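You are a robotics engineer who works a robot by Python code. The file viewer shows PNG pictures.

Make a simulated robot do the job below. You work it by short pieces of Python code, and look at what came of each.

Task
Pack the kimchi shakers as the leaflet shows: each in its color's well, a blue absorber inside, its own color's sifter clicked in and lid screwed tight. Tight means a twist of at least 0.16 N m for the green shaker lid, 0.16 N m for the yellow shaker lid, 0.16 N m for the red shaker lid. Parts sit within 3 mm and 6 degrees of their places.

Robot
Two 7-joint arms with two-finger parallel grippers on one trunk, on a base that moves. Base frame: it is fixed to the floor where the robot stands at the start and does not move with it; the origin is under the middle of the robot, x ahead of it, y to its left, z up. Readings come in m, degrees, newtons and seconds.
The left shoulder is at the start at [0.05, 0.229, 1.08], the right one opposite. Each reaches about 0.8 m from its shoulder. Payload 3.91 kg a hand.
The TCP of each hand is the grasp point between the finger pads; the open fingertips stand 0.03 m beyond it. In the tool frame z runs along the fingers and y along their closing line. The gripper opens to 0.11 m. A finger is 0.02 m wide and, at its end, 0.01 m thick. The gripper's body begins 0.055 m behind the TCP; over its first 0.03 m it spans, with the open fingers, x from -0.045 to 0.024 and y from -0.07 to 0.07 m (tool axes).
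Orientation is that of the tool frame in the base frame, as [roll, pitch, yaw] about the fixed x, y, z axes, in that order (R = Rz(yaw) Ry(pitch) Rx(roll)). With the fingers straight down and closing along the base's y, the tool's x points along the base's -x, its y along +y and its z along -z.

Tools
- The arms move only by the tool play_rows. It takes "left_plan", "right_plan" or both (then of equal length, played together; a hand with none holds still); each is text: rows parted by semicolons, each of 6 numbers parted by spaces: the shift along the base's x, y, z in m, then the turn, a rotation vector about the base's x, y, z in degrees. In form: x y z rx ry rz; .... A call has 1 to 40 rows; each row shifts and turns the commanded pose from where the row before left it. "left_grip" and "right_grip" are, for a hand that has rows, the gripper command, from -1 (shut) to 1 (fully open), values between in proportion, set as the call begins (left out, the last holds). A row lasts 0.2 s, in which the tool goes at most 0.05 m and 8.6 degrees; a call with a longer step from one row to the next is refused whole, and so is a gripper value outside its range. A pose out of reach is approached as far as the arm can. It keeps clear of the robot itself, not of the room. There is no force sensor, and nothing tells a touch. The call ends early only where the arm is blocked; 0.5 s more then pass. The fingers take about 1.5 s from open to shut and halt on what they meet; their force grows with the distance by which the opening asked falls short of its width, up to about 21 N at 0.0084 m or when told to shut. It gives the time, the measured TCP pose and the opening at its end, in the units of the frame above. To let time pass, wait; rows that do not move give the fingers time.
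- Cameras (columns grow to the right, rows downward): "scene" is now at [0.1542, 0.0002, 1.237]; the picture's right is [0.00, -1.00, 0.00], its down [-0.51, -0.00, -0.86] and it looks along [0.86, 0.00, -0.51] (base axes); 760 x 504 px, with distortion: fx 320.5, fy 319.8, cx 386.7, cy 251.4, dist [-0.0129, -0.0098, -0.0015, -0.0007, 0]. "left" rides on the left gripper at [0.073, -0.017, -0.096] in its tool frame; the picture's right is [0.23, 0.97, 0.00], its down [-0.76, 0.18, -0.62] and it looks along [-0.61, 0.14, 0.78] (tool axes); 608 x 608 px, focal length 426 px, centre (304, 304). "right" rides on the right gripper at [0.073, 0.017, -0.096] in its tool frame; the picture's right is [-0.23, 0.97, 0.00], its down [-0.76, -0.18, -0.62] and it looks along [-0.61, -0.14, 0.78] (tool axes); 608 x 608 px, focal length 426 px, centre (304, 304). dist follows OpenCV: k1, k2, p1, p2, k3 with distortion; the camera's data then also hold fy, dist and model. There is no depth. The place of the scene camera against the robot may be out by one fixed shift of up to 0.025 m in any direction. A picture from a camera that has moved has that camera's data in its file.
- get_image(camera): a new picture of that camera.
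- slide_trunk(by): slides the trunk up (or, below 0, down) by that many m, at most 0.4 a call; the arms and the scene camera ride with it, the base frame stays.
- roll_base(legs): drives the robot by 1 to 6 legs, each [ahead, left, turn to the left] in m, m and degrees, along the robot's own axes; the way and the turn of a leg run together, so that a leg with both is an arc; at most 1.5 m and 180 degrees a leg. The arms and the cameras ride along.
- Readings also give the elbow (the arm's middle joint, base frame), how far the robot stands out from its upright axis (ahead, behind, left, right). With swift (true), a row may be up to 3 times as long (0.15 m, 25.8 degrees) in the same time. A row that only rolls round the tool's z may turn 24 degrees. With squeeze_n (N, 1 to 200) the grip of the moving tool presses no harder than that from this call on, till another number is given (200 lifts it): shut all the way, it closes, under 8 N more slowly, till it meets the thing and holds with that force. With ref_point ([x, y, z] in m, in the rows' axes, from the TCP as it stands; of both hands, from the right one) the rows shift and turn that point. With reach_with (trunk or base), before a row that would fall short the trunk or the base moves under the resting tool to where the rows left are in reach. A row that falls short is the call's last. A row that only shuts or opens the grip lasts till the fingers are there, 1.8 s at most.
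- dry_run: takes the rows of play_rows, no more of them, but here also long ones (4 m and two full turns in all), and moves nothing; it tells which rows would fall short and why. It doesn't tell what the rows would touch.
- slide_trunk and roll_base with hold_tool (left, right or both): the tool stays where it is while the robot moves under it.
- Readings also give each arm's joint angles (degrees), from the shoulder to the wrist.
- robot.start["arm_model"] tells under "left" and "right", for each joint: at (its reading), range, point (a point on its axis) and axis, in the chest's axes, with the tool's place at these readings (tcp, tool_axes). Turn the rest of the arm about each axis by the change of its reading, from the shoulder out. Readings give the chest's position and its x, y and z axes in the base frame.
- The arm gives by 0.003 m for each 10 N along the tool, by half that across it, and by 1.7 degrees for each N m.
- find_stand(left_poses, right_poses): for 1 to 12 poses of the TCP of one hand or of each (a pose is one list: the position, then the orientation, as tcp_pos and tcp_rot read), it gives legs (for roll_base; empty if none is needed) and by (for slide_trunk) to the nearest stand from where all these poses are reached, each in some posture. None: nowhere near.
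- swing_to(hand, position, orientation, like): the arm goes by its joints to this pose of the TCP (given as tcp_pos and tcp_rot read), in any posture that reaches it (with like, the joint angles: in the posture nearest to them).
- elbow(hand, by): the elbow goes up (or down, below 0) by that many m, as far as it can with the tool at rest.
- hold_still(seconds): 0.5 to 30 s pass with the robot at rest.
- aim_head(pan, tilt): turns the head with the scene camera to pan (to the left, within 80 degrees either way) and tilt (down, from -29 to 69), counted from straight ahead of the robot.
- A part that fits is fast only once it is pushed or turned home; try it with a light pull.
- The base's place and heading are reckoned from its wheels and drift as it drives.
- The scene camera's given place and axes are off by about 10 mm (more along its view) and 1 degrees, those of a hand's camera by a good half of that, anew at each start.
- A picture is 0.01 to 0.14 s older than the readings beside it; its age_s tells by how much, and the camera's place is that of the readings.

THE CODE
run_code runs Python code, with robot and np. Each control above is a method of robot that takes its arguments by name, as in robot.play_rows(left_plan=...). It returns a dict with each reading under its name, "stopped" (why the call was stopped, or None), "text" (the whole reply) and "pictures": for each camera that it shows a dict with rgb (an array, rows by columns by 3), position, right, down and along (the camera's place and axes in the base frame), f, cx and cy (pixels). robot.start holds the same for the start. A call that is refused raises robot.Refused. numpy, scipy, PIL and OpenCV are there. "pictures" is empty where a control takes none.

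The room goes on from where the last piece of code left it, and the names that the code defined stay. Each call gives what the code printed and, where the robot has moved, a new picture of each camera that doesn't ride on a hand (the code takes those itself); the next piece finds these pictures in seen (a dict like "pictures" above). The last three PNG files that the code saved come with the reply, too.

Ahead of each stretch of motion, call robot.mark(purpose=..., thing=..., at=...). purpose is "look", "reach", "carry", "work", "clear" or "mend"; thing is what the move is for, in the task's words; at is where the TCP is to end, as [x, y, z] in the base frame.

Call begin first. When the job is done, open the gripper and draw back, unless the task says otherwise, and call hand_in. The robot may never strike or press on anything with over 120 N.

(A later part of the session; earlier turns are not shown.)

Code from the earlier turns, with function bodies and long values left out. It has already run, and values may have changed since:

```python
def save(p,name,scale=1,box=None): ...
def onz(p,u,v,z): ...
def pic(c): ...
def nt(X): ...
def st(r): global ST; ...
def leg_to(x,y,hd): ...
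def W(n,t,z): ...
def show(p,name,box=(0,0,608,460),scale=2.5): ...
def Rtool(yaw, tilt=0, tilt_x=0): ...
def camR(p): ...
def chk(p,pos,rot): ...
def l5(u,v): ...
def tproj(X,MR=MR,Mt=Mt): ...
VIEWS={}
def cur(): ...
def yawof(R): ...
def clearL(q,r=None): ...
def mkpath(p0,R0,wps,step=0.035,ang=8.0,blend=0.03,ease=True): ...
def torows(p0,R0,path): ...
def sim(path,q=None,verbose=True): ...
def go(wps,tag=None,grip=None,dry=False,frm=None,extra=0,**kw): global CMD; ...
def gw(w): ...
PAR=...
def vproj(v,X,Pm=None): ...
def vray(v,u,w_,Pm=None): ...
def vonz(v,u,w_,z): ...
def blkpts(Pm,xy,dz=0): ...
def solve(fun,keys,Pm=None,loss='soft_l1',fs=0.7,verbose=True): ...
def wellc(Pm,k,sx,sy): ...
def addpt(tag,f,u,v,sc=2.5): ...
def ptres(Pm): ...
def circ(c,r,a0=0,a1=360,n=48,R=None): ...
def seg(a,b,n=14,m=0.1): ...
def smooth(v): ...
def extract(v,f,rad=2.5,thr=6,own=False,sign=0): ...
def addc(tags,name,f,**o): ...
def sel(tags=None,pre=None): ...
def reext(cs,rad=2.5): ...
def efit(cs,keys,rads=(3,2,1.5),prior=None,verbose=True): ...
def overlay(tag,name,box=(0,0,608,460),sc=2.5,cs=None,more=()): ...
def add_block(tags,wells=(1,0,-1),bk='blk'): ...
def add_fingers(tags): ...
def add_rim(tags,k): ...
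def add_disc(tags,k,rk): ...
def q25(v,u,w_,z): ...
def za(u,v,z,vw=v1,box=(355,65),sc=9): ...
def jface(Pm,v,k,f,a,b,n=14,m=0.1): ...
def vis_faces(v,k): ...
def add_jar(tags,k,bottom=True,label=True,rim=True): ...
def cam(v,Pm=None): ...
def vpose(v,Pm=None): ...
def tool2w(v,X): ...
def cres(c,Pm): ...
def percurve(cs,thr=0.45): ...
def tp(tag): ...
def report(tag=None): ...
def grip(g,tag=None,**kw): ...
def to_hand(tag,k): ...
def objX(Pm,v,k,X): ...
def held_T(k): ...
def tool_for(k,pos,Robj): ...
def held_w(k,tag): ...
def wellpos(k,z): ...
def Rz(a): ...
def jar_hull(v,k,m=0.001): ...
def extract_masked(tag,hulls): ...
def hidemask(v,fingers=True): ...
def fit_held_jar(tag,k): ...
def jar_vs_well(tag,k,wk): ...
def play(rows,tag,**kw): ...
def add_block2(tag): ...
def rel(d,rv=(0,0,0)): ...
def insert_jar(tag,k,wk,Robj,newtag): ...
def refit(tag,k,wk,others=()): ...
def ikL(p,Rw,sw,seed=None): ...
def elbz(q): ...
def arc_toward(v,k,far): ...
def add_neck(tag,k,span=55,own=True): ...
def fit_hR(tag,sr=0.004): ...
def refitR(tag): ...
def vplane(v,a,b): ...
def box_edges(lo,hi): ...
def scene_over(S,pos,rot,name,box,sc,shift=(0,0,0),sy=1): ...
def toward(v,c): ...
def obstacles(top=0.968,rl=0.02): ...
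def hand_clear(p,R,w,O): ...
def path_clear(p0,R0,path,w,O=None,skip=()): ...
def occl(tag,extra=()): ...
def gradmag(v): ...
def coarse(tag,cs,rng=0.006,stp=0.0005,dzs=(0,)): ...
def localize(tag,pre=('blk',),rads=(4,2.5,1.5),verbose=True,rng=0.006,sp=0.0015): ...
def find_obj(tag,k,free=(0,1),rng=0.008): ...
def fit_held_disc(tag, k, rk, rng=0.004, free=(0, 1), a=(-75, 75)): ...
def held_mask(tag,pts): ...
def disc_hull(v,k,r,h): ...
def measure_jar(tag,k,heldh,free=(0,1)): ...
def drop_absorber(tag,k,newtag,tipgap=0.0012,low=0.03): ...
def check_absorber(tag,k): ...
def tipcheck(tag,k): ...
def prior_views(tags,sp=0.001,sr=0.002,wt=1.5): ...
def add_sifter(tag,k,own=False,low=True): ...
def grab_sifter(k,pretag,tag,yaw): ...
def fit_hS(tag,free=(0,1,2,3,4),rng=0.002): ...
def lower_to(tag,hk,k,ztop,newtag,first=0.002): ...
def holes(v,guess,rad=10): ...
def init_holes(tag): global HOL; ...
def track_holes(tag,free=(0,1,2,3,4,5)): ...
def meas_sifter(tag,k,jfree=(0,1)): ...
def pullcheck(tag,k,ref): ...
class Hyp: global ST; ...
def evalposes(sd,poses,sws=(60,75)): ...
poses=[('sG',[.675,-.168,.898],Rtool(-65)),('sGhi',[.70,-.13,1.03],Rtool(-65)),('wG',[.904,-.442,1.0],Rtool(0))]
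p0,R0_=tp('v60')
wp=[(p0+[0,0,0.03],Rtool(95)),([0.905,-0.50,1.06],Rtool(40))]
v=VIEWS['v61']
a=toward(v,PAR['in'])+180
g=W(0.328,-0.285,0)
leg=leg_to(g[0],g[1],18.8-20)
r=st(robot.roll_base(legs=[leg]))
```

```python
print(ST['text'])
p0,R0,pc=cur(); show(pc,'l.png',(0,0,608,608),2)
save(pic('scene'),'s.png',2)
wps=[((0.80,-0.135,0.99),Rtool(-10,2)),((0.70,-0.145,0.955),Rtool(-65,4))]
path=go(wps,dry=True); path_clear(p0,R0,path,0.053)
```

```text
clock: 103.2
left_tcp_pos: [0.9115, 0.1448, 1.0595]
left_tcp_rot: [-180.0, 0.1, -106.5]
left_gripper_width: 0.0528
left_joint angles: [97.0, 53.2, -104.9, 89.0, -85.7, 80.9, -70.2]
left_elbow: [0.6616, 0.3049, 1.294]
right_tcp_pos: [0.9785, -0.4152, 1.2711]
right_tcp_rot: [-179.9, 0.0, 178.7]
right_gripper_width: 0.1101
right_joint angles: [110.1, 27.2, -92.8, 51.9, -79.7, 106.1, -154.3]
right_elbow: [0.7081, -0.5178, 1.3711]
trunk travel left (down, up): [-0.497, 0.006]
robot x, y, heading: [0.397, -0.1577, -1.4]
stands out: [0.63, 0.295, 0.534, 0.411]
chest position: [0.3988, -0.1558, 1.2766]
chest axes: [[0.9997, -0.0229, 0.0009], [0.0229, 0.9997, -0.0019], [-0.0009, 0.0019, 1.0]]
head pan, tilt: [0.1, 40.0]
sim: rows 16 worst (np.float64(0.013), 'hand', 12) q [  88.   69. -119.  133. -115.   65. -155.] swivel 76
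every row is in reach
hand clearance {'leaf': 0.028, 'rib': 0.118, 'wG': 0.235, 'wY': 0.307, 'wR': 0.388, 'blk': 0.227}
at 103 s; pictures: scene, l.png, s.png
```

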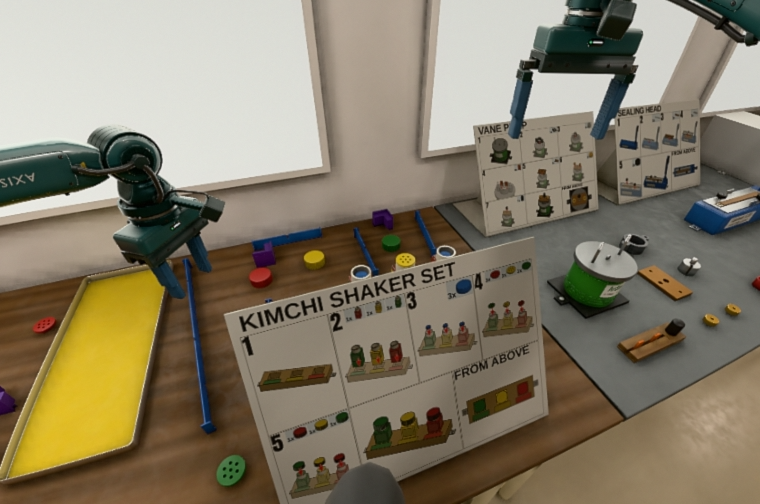

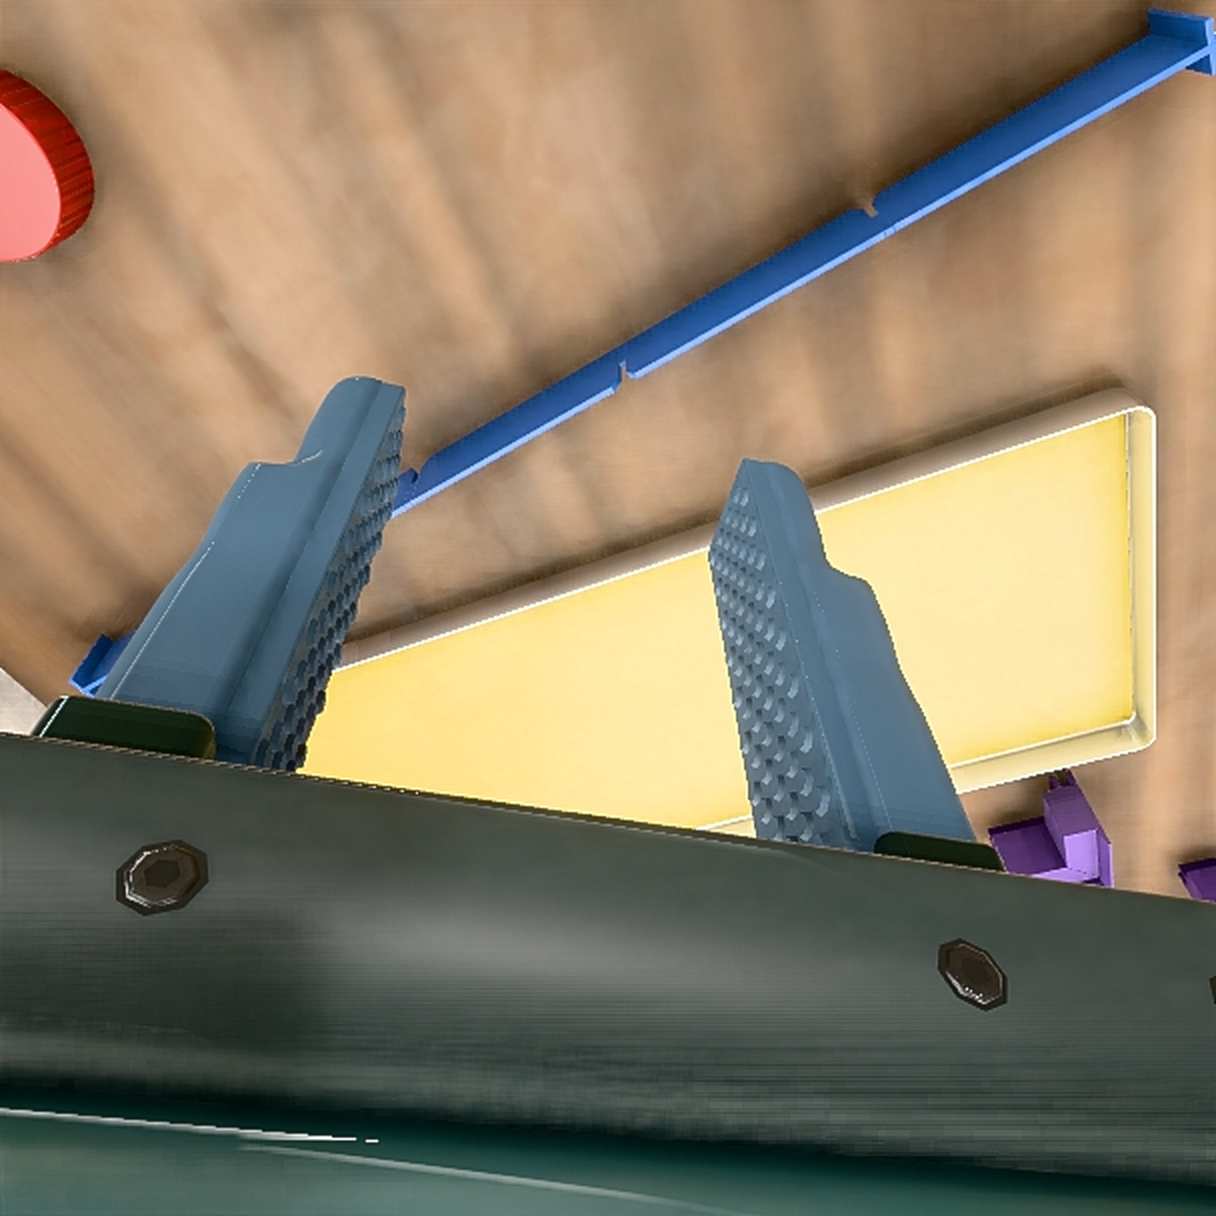

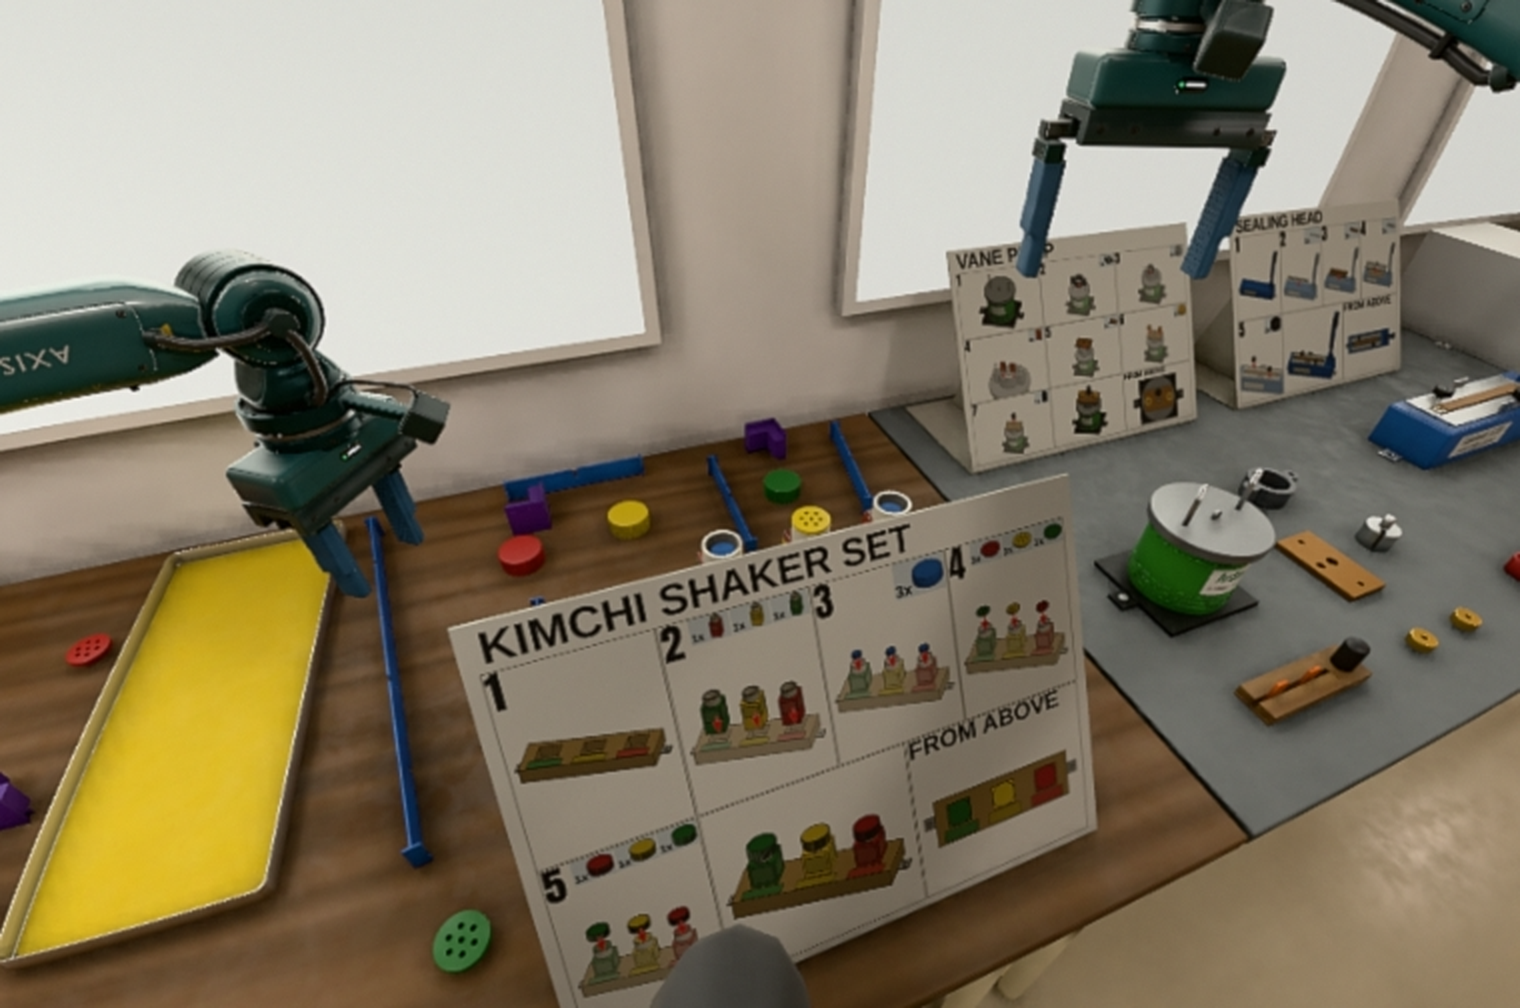

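```python
ps=pic('scene')
for nm,u,v,z in (('sG',231,470,0.871),('lR',260.5,274.5,0.8815),('lY',314.3,257.5,0.8815),('sR',44.5,324.5,0.871),('leaf top',224,314.5,1.12),('leaf low',279,503,0.9),('bar',207,426,0.887)):
    print(nm, nt(onz(ps,u,v,z)))
Rg=Rtool(-65,4)
wps=[((0.80,-0.125,0.99),Rtool(-12,2)),((0.705,-0.128,0.955),Rtool(-60,4)),((0.679,-0.152,0.935),Rg)]
path=go(wps,dry=True); path_clear(p0,R0,path,0.053)
q=np.array(ST['left_joint angles'])
for p,R in path+[(np.array([0.675,-0.168,0.898]),Rg)]:
    q=sim([(p,R)],q,verbose=False); print(p.round(3),q.round(0),{k:round(float(x),3) for k,x in clearL(q).items()})
path_clear(path[-1][0],Rg,[(np.array([0.675,-0.168,0.898]),Rg)],0.053)
```

```text
sG [ 0.6804 -0.1635  0.871 ]
lR [ 1.082  -0.2322  0.8815]
lY [ 1.1002 -0.3639  0.8815]
sR [1.0899 0.2145 0.871 ]
leaf top [ 0.7501 -0.2303  1.12  ]
leaf low [ 0.6083 -0.2308  0.9   ]
bar [ 0.7501 -0.1331  0.887 ]
sim: rows 17 worst (np.float64(0.02), 'hand', 16) q [  84.   66. -120.  134. -121.   64. -149.] swivel 76
every row is in reach
hand clearance {'leaf': 0.033, 'rib': 0.122, 'wG': 0.235, 'wY': 0.307, 'wR': 0.388, 'blk': 0.232}
[ 0.903 -0.156  1.054] [  97.   54. -105.   91.  -86.   80.  -74.] {'up': 0.252, 'fore': 0.168, 'wrist': 0.139, 'hand': 0.138, 'cam': 0.096}
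[ 0.89  -0.152  1.046] [  96.   56. -106.   94.  -88.   79.  -80.] {'up': 0.256, 'fore': 0.156, 'wrist': 0.127, 'hand': 0.14, 'cam': 0.073}
[ 0.877 -0.148  1.038] [  96.   58. -106.   98.  -89.   78.  -85.] {'up': 0.259, 'fore': 0.143, 'wrist': 0.116, 'hand': 0.137, 'cam': 0.057}
[ 0.865 -0.144  1.03 ] [  95.   59. -107.  101.  -91.   77.  -91.] {'up': 0.262, 'fore': 0.131, 'wrist': 0.106, 'hand': 0.127, 'cam': 0.047}
[ 0.852 -0.14   1.022] [  95.   61. -108.  105.  -92.   76.  -97.] {'up': 0.265, 'fore': 0.119, 'wrist': 0.097, 'hand': 0.112, 'cam': 0.032}
[ 0.839 -0.137  1.014] [  94.   63. -108.  108.  -94.   75. -103.] {'up': 0.267, 'fore': 0.108, 'wrist': 0.089, 'hand': 0.092, 'cam': 0.029}
[ 0.826 -0.133  1.006] [  93.   64. -109.  111.  -96.   74. -109.] {'up': 0.27, 'fore': 0.098, 'wrist': 0.082, 'hand': 0.072, 'cam': 0.046}
[ 0.813 -0.129  0.998] [  93.   66. -110.  113.  -98.   72. -115.] {'up': 0.272, 'fore': 0.09, 'wrist': 0.077, 'hand': 0.057, 'cam': 0.062}
[ 0.8   -0.126  0.991] [  92.   67. -111.  116. -100.   71. -121.] {'up': 0.274, 'fore': 0.082, 'wrist': 0.071, 'hand': 0.052, 'cam': 0.071}
[ 0.785 -0.125  0.984] [  92.   69. -112.  119. -102.   70. -127.] {'up': 0.276, 'fore': 0.074, 'wrist': 0.066, 'hand': 0.051, 'cam': 0.075}
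[ 0.769 -0.126  0.979] [  91.   70. -113.  122. -104.   69. -132.] {'up': 0.277, 'fore': 0.068, 'wrist': 0.061, 'hand': 0.048, 'cam': 0.081}
[ 0.754 -0.126  0.973] [  90.   71. -115.  125. -106.   68. -137.] {'up': 0.278, 'fore': 0.064, 'wrist': 0.058, 'hand': 0.039, 'cam': 0.087}
[ 0.739 -0.127  0.967] [  90.   71. -116.  128. -109.   67. -143.] {'up': 0.279, 'fore': 0.062, 'wrist': 0.057, 'hand': 0.029, 'cam': 0.094}
[ 0.723 -0.127  0.962] [  89.   72. -117.  130. -111.   66. -148.] {'up': 0.279, 'fore': 0.062, 'wrist': 0.057, 'hand': 0.028, 'cam': 0.103}
[ 0.707 -0.131  0.954] [  88.   72. -119.  132. -114.   65. -152.] {'up': 0.279, 'fore': 0.062, 'wrist': 0.054, 'hand': 0.027, 'cam': 0.109}
[ 0.688 -0.144  0.942] [  85.   68. -120.  134. -119.   64. -151.] {'up': 0.273, 'fore': 0.054, 'wrist': 0.04, 'hand': 0.023, 'cam': 0.104}
[ 0.679 -0.152  0.935] [  84.   66. -120.  134. -121.   64. -149.] {'up': 0.269, 'fore': 0.049, 'wrist': 0.033, 'hand': 0.02, 'cam': 0.099}
[ 0.675 -0.168  0.898] [  78.   59. -121.  129. -126.   60. -144.] {'up': 0.253, 'fore': 0.028, 'wrist': 0.017, 'hand': 0.0, 'cam': 0.079}
hand clearance {'leaf': 0.019, 'rib': 0.111, 'wG': 0.281, 'wY': 0.361, 'wR': 0.446, 'blk': 0.251}
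at 103 s; pictures: scene
```

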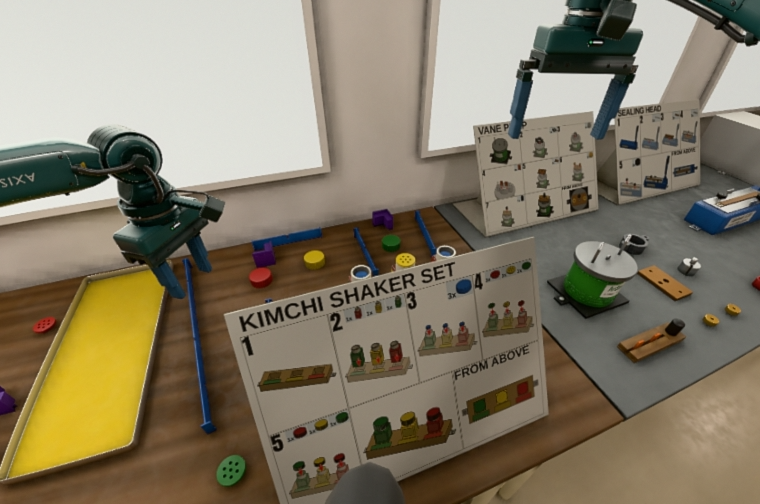

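```python
Rg=Rtool(-78,4)
wps=[((0.83,-0.112,1.0),Rtool(-8,2)),((0.712,-0.128,0.957),Rtool(-62,4)),((0.677,-0.160,0.928),Rg)]
path=go(wps,dry=True); path_clear(p0,R0,path,0.053)
q=np.array(ST['left_joint angles']); mn=9; j7=0
for p,R in path+[(np.array([0.675,-0.168,0.898]),Rg)]:
    q=sim([(p,R)],q,verbose=False); c=clearL(q); mn=min(mn,min(c.values())); j7=min(j7,q[6])
print(mn,j7,q.round(0),{k:round(float(x),3) for k,x in c.items()})
if mn>0.008 and j7>-169:
    robot.mark(purpose='reach',thing='green sifter',at=list(map(float,W(0.675,-0.168,0.898))))
    pc=go(wps,'v63',grip=gw(0.052)); show(pc,'l.png')
```

```text
sim: rows 18 worst (np.float64(0.022), 'hand', 17) q [  83.   64. -121.  133. -121.   62. -161.] swivel 75
every row is in reach
hand clearance {'leaf': 0.026, 'rib': 0.119, 'wG': 0.235, 'wY': 0.307, 'wR': 0.388, 'blk': 0.24}
0.011632365567154426 -160.96877459203557 [  79.   60. -122.  129. -125.   60. -158.] {'up': 0.254, 'fore': 0.027, 'wrist': 0.018, 'hand': 0.012, 'cam': 0.09}
t 107.1 pos [ 0.6747 -0.1606  0.9286] yaw -77.92 zt [ 0.0184 -0.0679 -0.9975] w 0.0528 stopped None
  q [81.1, 64.4, -119.1, 133.6, -122.0, 63.3, -160.6] swivel 76 clear {'up': np.float64(0.265), 'fore': np.float64(0.042), 'wrist': np.float64(0.024), 'hand': np.float64(0.022), 'cam': np.float64(0.101)} chest z 1.2781
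  err [-0.0023 -0.0006  0.0006] [ 0.0177 -0.2169  0.0789]
at 107 s; pictures: scene, l.png
```

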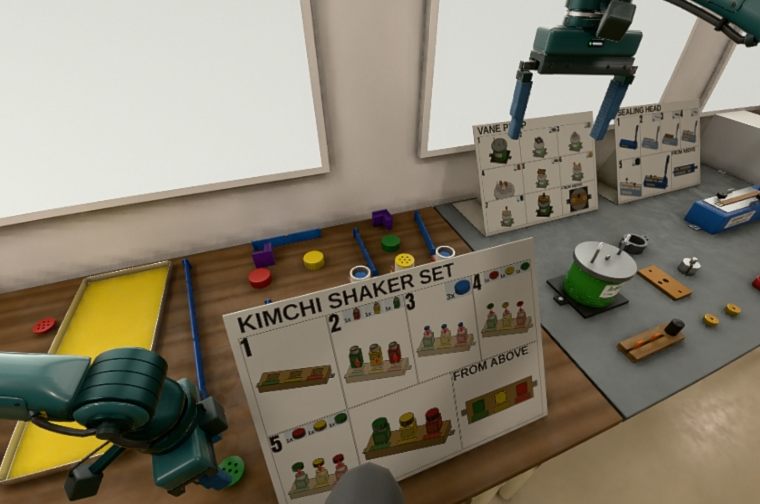

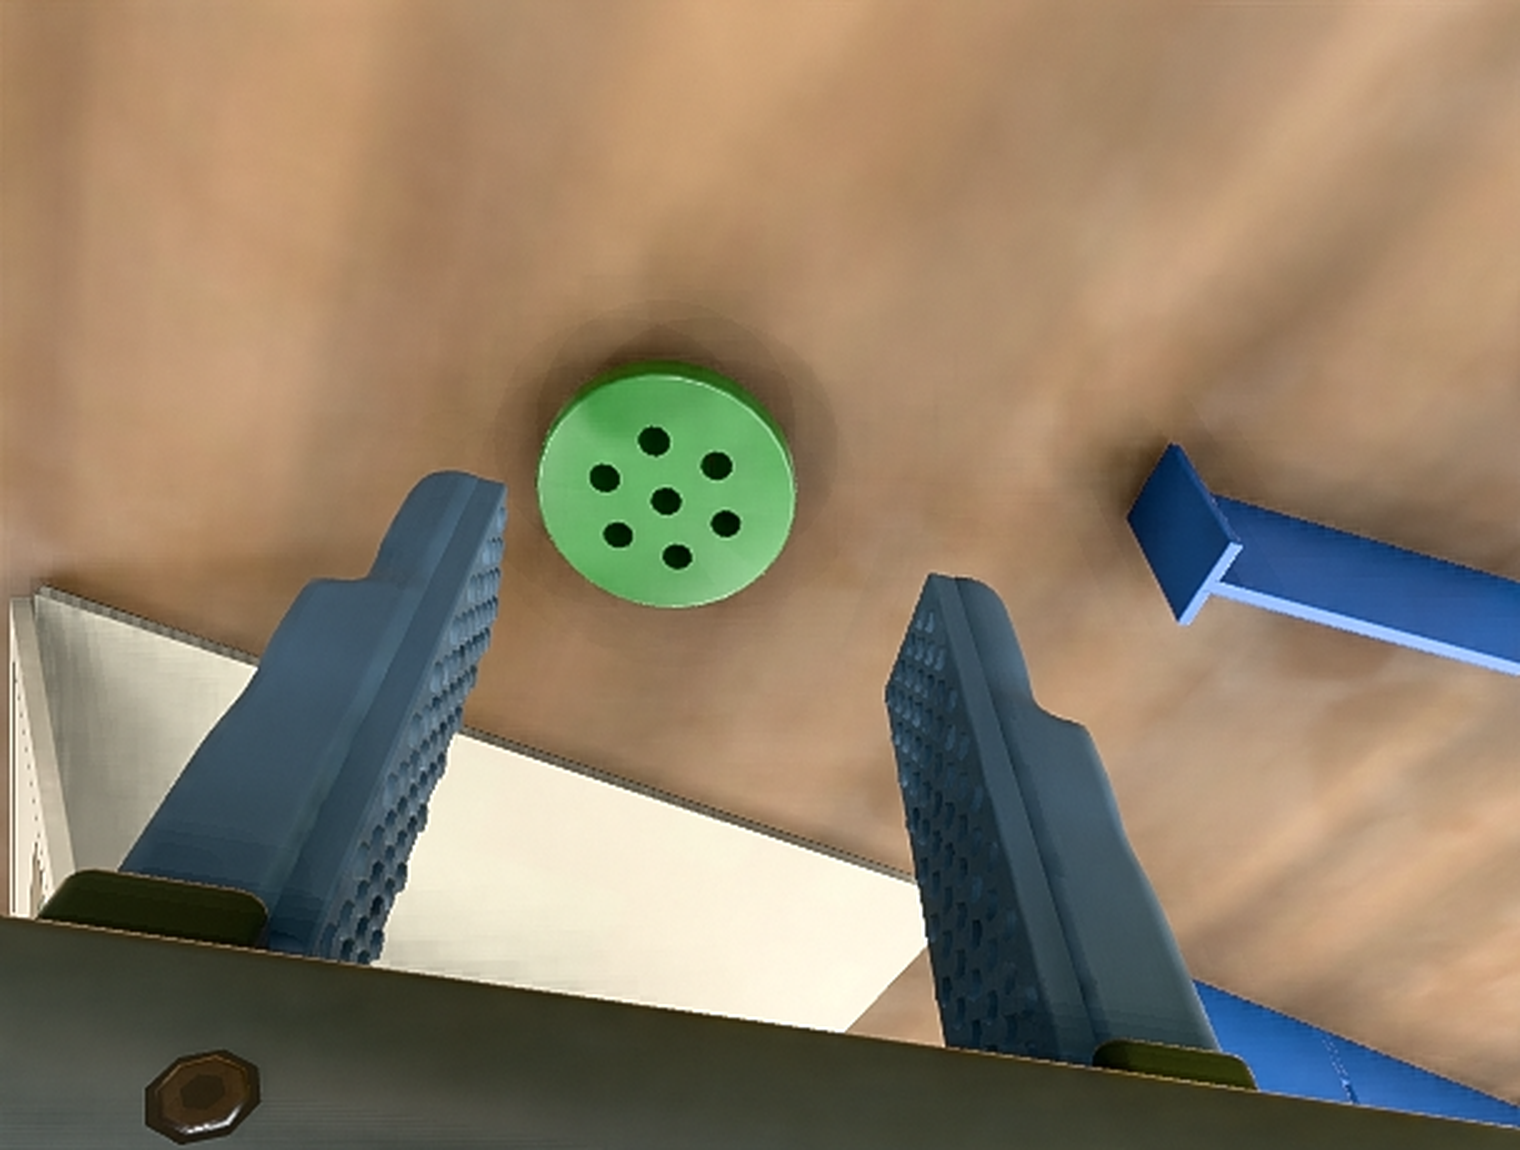

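```python
v=VIEWS['v63']; PAR['sG']=q25(v,666,499,0.871); print(PAR['sG'])
add_sifter('v63','sG'); find_obj('v63','sG',(0,1,2),0.003); percurve(sel(['v63']),0.5)
overlay('v63','l.png',(190,120,350,270),8)
print('foot edge',q25(v,465,735,0.862),q25(v,915,885,0.862),q25(v,38,595,0.862))
p,R=tp('v63'); print('sifter in tool',R.inv().apply(PAR['sG']-p))
print(PAR['rS'],PAR['sth'])
```

```text
[ 0.6689 -0.1671  0.871 ]
rms 0.309 n 72
   sG [ 0.6693 -0.1681  0.8695] +- [0.     0.0001 0.0002]
foot edge [ 0.654  -0.2357  0.862 ] [ 0.7551 -0.2362  0.862 ] [ 0.5789 -0.2358  0.862 ]
sifter in tool [-0.002  -0.0071  0.0594]
[0.0197] [0.0048]
at 107 s; pictures: l.png
```

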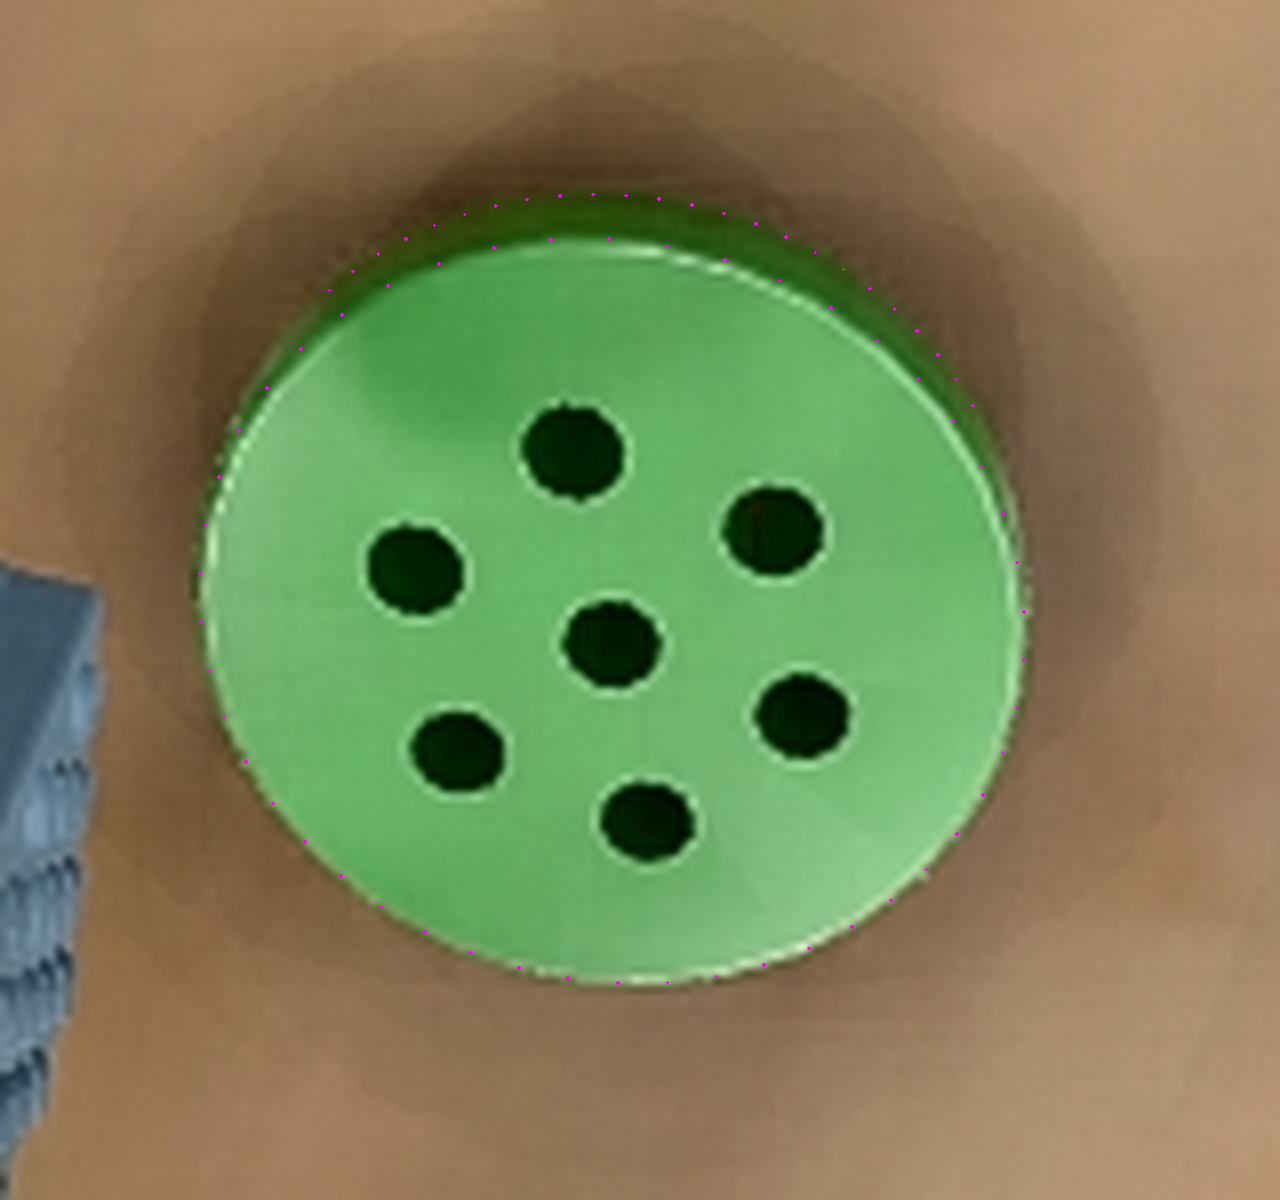

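```python
uv=holes(v,np.array([[666,500],[654,441],[716,465],[725,523],[677,556],[618,535],[604,478]])/2.5-.5)
H=np.array([vonz(v,a,b,PAR['sG'][2]) for a,b in uv]); print('ring here',np.linalg.norm(H[1:]-H[1:].mean(0),axis=1).mean()*1000,'ring yellow',np.linalg.norm(HOL[1:]-HOL[1:].mean(0),axis=1).mean()*1000,H[0]-PAR['sG'])
Rg=Rtool(-80,0); tgt=PAR['sG']+[0,0,0.0272]
p0,R0,_=cur()
wps=[(tgt+[0,0,0.012],Rg),(tgt+[0,0,0.0003],Rg)]
path=go(wps,dry=True,step=0.014,blend=0.005); path_clear(p0,R0,path,0.053)
q=sim(path,verbose=False); c=clearL(q); print({k:round(float(x),3) for k,x in c.items()})
if min(c.values())>0.005:
    pc=go(wps,'v64',step=0.014,blend=0.005); show(pc,'l.png')
    PAR['sG2']=PAR['sG'].copy(); add_sifter('v64','sG2'); find_obj('v64','sG2',(0,1,2),0.003)
    p,R=tp('v64'); print('sifter in tool',R.inv().apply(PAR['sG2']-p),' by first view',R.inv().apply(PAR['sG']-p))
```

```text
ring here 9.86319635166045 ring yellow 9.825282972368546 [-0.     -0.0002  0.    ]
sim: rows 4 worst (np.float64(0.01), 'wrist', 3) q [  77.   57. -120.  128. -124.   64. -159.] swivel 75
every row is in reach
hand clearance {'leaf': 0.013, 'rib': 0.106, 'wG': 0.277, 'wY': 0.356, 'wR': 0.439, 'blk': 0.247}
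{'up': 0.246, 'fore': 0.017, 'wrist': 0.01, 'hand': 0.01, 'cam': 0.087}
t 108.4 pos [ 0.6692 -0.1661  0.8977] yaw -80.10 zt [-0.007  -0.0048 -1.    ] w 0.0528 stopped None
  q [78.6, 57.3, -121.6, 128.7, -123.2, 63.3, -158.7] swivel 75 clear {'up': np.float64(0.245), 'fore': np.float64(0.017), 'wrist': np.float64(0.01), 'hand': np.float64(0.01), 'cam': np.float64(0.087)} chest z 1.2768
  err [-0.0002  0.002   0.0007] [-0.2755  0.4035 -0.0992]
rms 0.373 n 72
   sG2 [ 0.6679 -0.1666  0.8704] +- [0.     0.0001 0.0002]
sifter in tool [-0.0002 -0.0011  0.0274]  by first view [-0.0019  0.      0.0282]
at 108 s; pictures: scene, l.png
```

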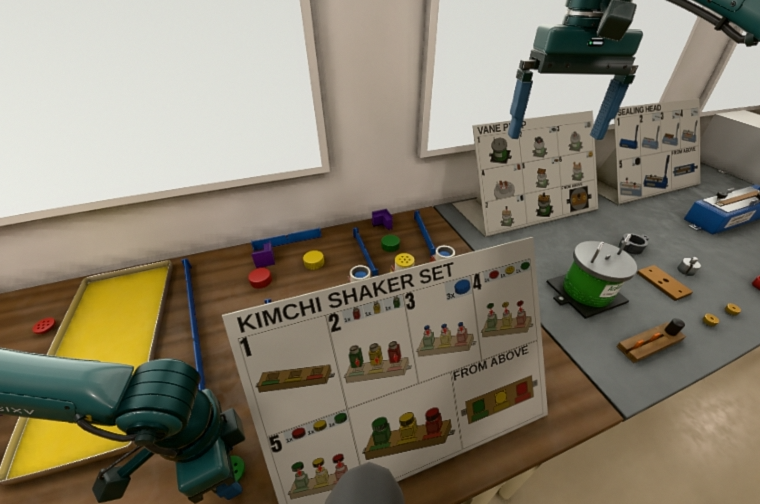

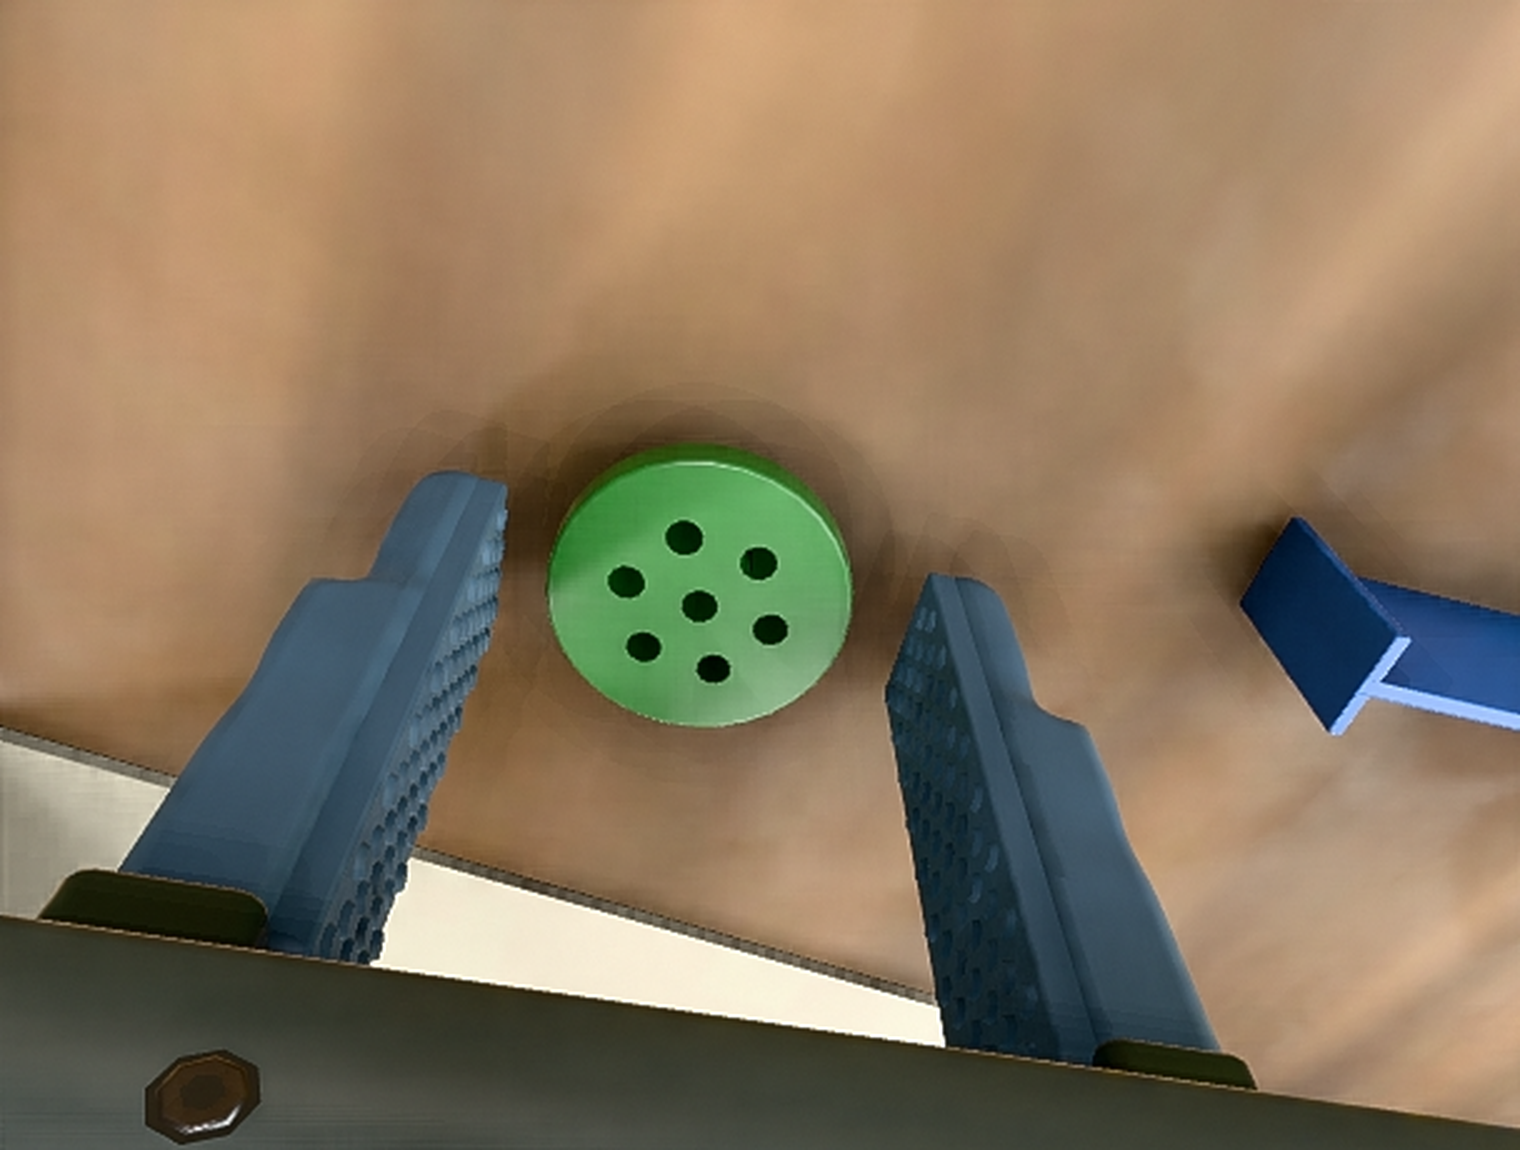

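```python
PAR['sG']=PAR['sG2'].copy()
grab_sifter('sG','v64','v65',-80); init_holes('v65')
overlay('v65','l.png',(190,150,380,320),7)
# carry plan
p0,R0,_=cur()
evalposes((0.327,-0.276,-20),[('wG y%d'%y,PAR['wG'][:3]+[0,0,0.033],Rtool(y)) for y in (-30,0,20)],sws=(75,))
```

```text
t 109.1 pos [ 0.6692 -0.166   0.8977] yaw -80.09 zt [-0.0072 -0.005  -1.    ] w 0.0375 stopped None
  q [78.6, 57.3, -121.6, 128.6, -123.2, 63.3, -158.8] swivel 75 clear {'up': np.float64(0.245), 'fore': np.float64(0.017), 'wrist': np.float64(0.01), 'hand': np.float64(0.01), 'cam': np.float64(0.087)} chest z 1.2768
expected [-0.0002 -0.0011  0.0274  0.      0.      0.    ]
rms 0.308 n 103
   hS [-0.0003 -0.      0.027   0.0041  0.0037  0.    ] +- [0.0001 0.     0.0002 0.004  0.0046]
holes [ 0.0001  0.     -0.    ] [0.0099 0.0098 0.0099 0.0099 0.0099 0.0098]
stand (0.327, -0.276, -20)
   wG y-30 75 e 0.000 [  87.    0. -107.   41.  -79.   77. -151.] up 0.073 fore 0.073 wrist 0.122
   wG y0 75 e 0.000 [  87.    0. -107.   41.  -79.   77. -121.] up 0.073 fore 0.073 wrist 0.122
   wG y20 75 e 0.000 [  87.    0. -107.   41.  -79.   77. -101.] up 0.073 fore 0.073 wrist 0.122
at 109 s; pictures: scene, l.png
```

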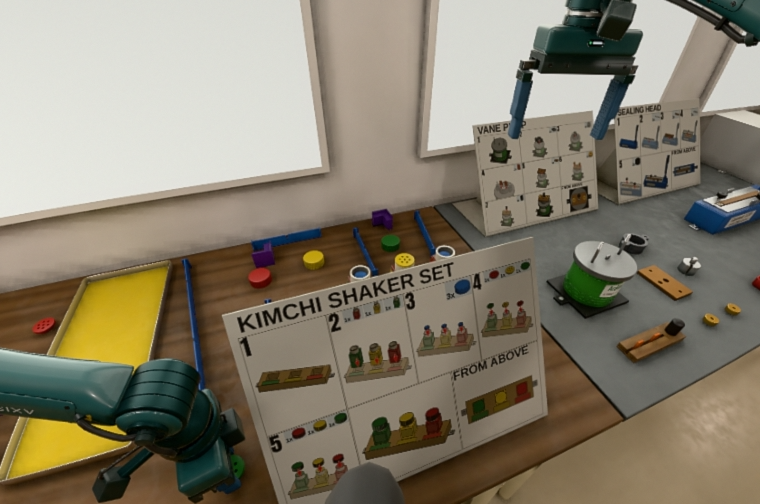

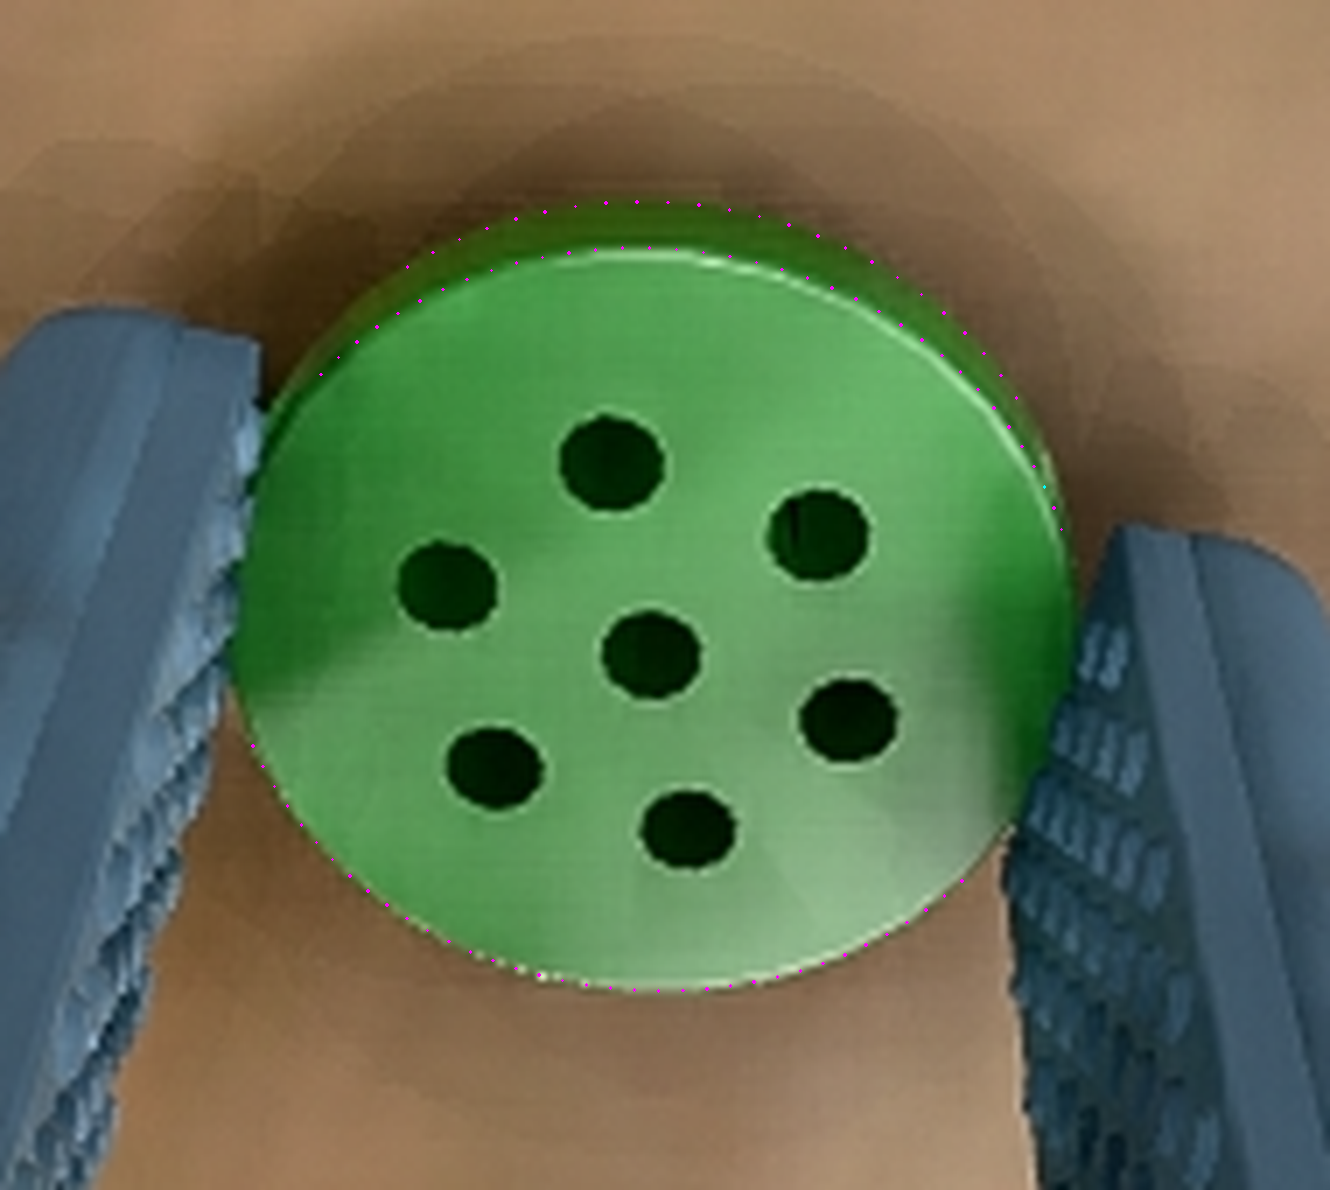

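```python
yw=-12
ph,Rh=tool_for('hS',PAR['wG'][:3]+[0,0,0.0155],Rz(yw)); print(ph,yawof(Rh),Rh.as_matrix()[:,2])
wps=[((0.672,-0.156,0.93),Rtool(-76,2)),((0.715,-0.132,0.96),Rtool(-60,2)),((0.85,-0.15,1.01),Rtool(-25)),((0.90,-0.30,1.035),Rtool(-14)),(ph+[0,0.012,0.016],Rh),(ph,Rh)]
path=go(wps,dry=True,blend=0.025); path_clear(p0,R0,path,0.038)
q=np.array(ST['left_joint angles']); mn=9; j7=0
for p,R in path:
    q=sim([(p,R)],q,verbose=False); c=clearL(q); mn=min(mn,min(c.values())); j7=min(j7,q[6]); print(p.round(3),q.round(0),{k:round(float(x),3) for k,x in c.items()})
print(mn,j7)
```

```text
[ 0.9038 -0.4414  1.0105] -12.098671884153292 [ 0.0063 -0.0051 -1.    ]
sim: rows 18 worst (np.float64(0.019), 'hand', 0) q [  87.    3. -102.   45.  -83.   79. -131.] swivel 80
every row is in reach
hand clearance {'leaf': 0.018, 'rib': 0.103, 'wG': 0.012, 'wY': 0.045, 'wR': 0.136, 'blk': 0.085}
[ 0.671 -0.16   0.916] [  81.   62. -121.  132. -122.   64. -159.] {'up': 0.256, 'fore': 0.032, 'wrist': 0.02, 'hand': 0.019, 'cam': 0.097}
[ 0.684 -0.149  0.938] [  84.   66. -119.  133. -118.   65. -158.] {'up': 0.267, 'fore': 0.043, 'wrist': 0.032, 'hand': 0.026, 'cam': 0.103}
[ 0.705 -0.138  0.953] [  87.   69. -118.  132. -113.   67. -157.] {'up': 0.273, 'fore': 0.049, 'wrist': 0.043, 'hand': 0.023, 'cam': 0.105}
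[ 0.73  -0.134  0.965] [  89.   70. -115.  128. -109.   68. -154.] {'up': 0.274, 'fore': 0.052, 'wrist': 0.047, 'hand': 0.022, 'cam': 0.098}
[ 0.759 -0.138  0.976] [  90.   68. -113.  123. -104.   69. -151.] {'up': 0.272, 'fore': 0.054, 'wrist': 0.047, 'hand': 0.025, 'cam': 0.087}
[ 0.788 -0.142  0.987] [  92.   66. -112.  117.  -99.   71. -148.] {'up': 0.269, 'fore': 0.066, 'wrist': 0.054, 'hand': 0.041, 'cam': 0.076}
[ 0.817 -0.146  0.998] [  93.   63. -110.  111.  -96.   73. -145.] {'up': 0.264, 'fore': 0.084, 'wrist': 0.069, 'hand': 0.05, 'cam': 0.074}
[ 0.844 -0.154  1.008] [  93.   60. -109.  105.  -93.   74. -140.] {'up': 0.258, 'fore': 0.102, 'wrist': 0.085, 'hand': 0.062, 'cam': 0.073}
[ 0.859 -0.178  1.015] [  93.   54. -108.  100.  -91.   75. -137.] {'up': 0.248, 'fore': 0.108, 'wrist': 0.087, 'hand': 0.074, 'cam': 0.054}
[ 0.87  -0.209  1.02 ] [  93.   49. -107.   96.  -89.   76. -134.] {'up': 0.233, 'fore': 0.111, 'wrist': 0.089, 'hand': 0.087, 'cam': 0.027}
[ 0.88  -0.24   1.025] [  93.   43. -106.   90.  -88.   76. -131.] {'up': 0.217, 'fore': 0.115, 'wrist': 0.098, 'hand': 0.1, 'cam': 0.032}
[ 0.891 -0.272  1.03 ] [  93.   37. -105.   84.  -86.   77. -129.] {'up': 0.199, 'fore': 0.119, 'wrist': 0.109, 'hand': 0.112, 'cam': 0.043}
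[ 0.898 -0.303  1.034] [  92.   31. -104.   78.  -85.   78. -128.] {'up': 0.179, 'fore': 0.119, 'wrist': 0.117, 'hand': 0.122, 'cam': 0.051}
[ 0.901 -0.336  1.033] [  92.   25. -103.   72.  -85.   78. -127.] {'up': 0.158, 'fore': 0.114, 'wrist': 0.119, 'hand': 0.125, 'cam': 0.054}
[ 0.902 -0.369  1.03 ] [  91.   19. -103.   66.  -84.   79. -127.] {'up': 0.135, 'fore': 0.107, 'wrist': 0.12, 'hand': 0.127, 'cam': 0.054}
[ 0.903 -0.403  1.028] [  90.   12. -102.   58.  -84.   79. -128.] {'up': 0.112, 'fore': 0.098, 'wrist': 0.121, 'hand': 0.128, 'cam': 0.055}
[ 0.904 -0.433  1.02 ] [  88.    5. -102.   48.  -83.   79. -129.] {'up': 0.088, 'fore': 0.086, 'wrist': 0.121, 'hand': 0.129, 'cam': 0.056}
[ 0.904 -0.441  1.011] [  87.    3. -102.   45.  -83.   79. -131.] {'up': 0.077, 'fore': 0.078, 'wrist': 0.121, 'hand': 0.129, 'cam': 0.056}
0.01888256367364443 -158.80848991702263
at 109 s; pictures: scene
```

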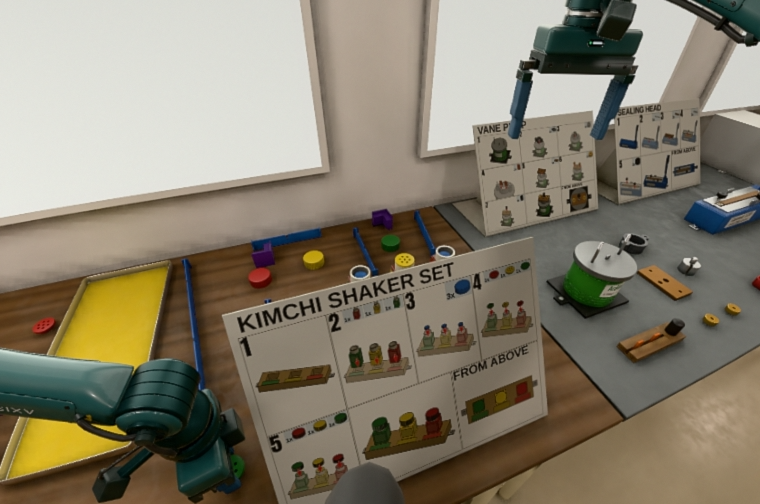

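```python
wps[2]=((0.868,-0.155,1.012),Rtool(-25)); wps[3]=((0.903,-0.30,1.035),Rtool(-14))
robot.mark(purpose='carry',thing='green sifter',at=list(map(float,W(0.904,-0.4415,1.001))))
pc=go(wps,'v66',blend=0.025); show(pc,'l.png')
BIAS=np.zeros(3)
```

```text
t 113.2 pos [ 0.9039 -0.4431  1.009 ] yaw -12.33 zt [ 0.0087  0.0017 -1.    ] w 0.0375 stopped None
  q [85.6, 2.3, -100.9, 43.2, -85.4, 79.0, -131.2] swivel 81 clear {'up': np.float64(0.074), 'fore': np.float64(0.075), 'wrist': np.float64(0.121), 'hand': np.float64(0.129), 'cam': np.float64(0.056)} chest z 1.2813
  err [ 0.0002 -0.0017 -0.0015] [ 0.3906 -0.1402 -0.2329]
at 113 s; pictures: scene, l.png
```

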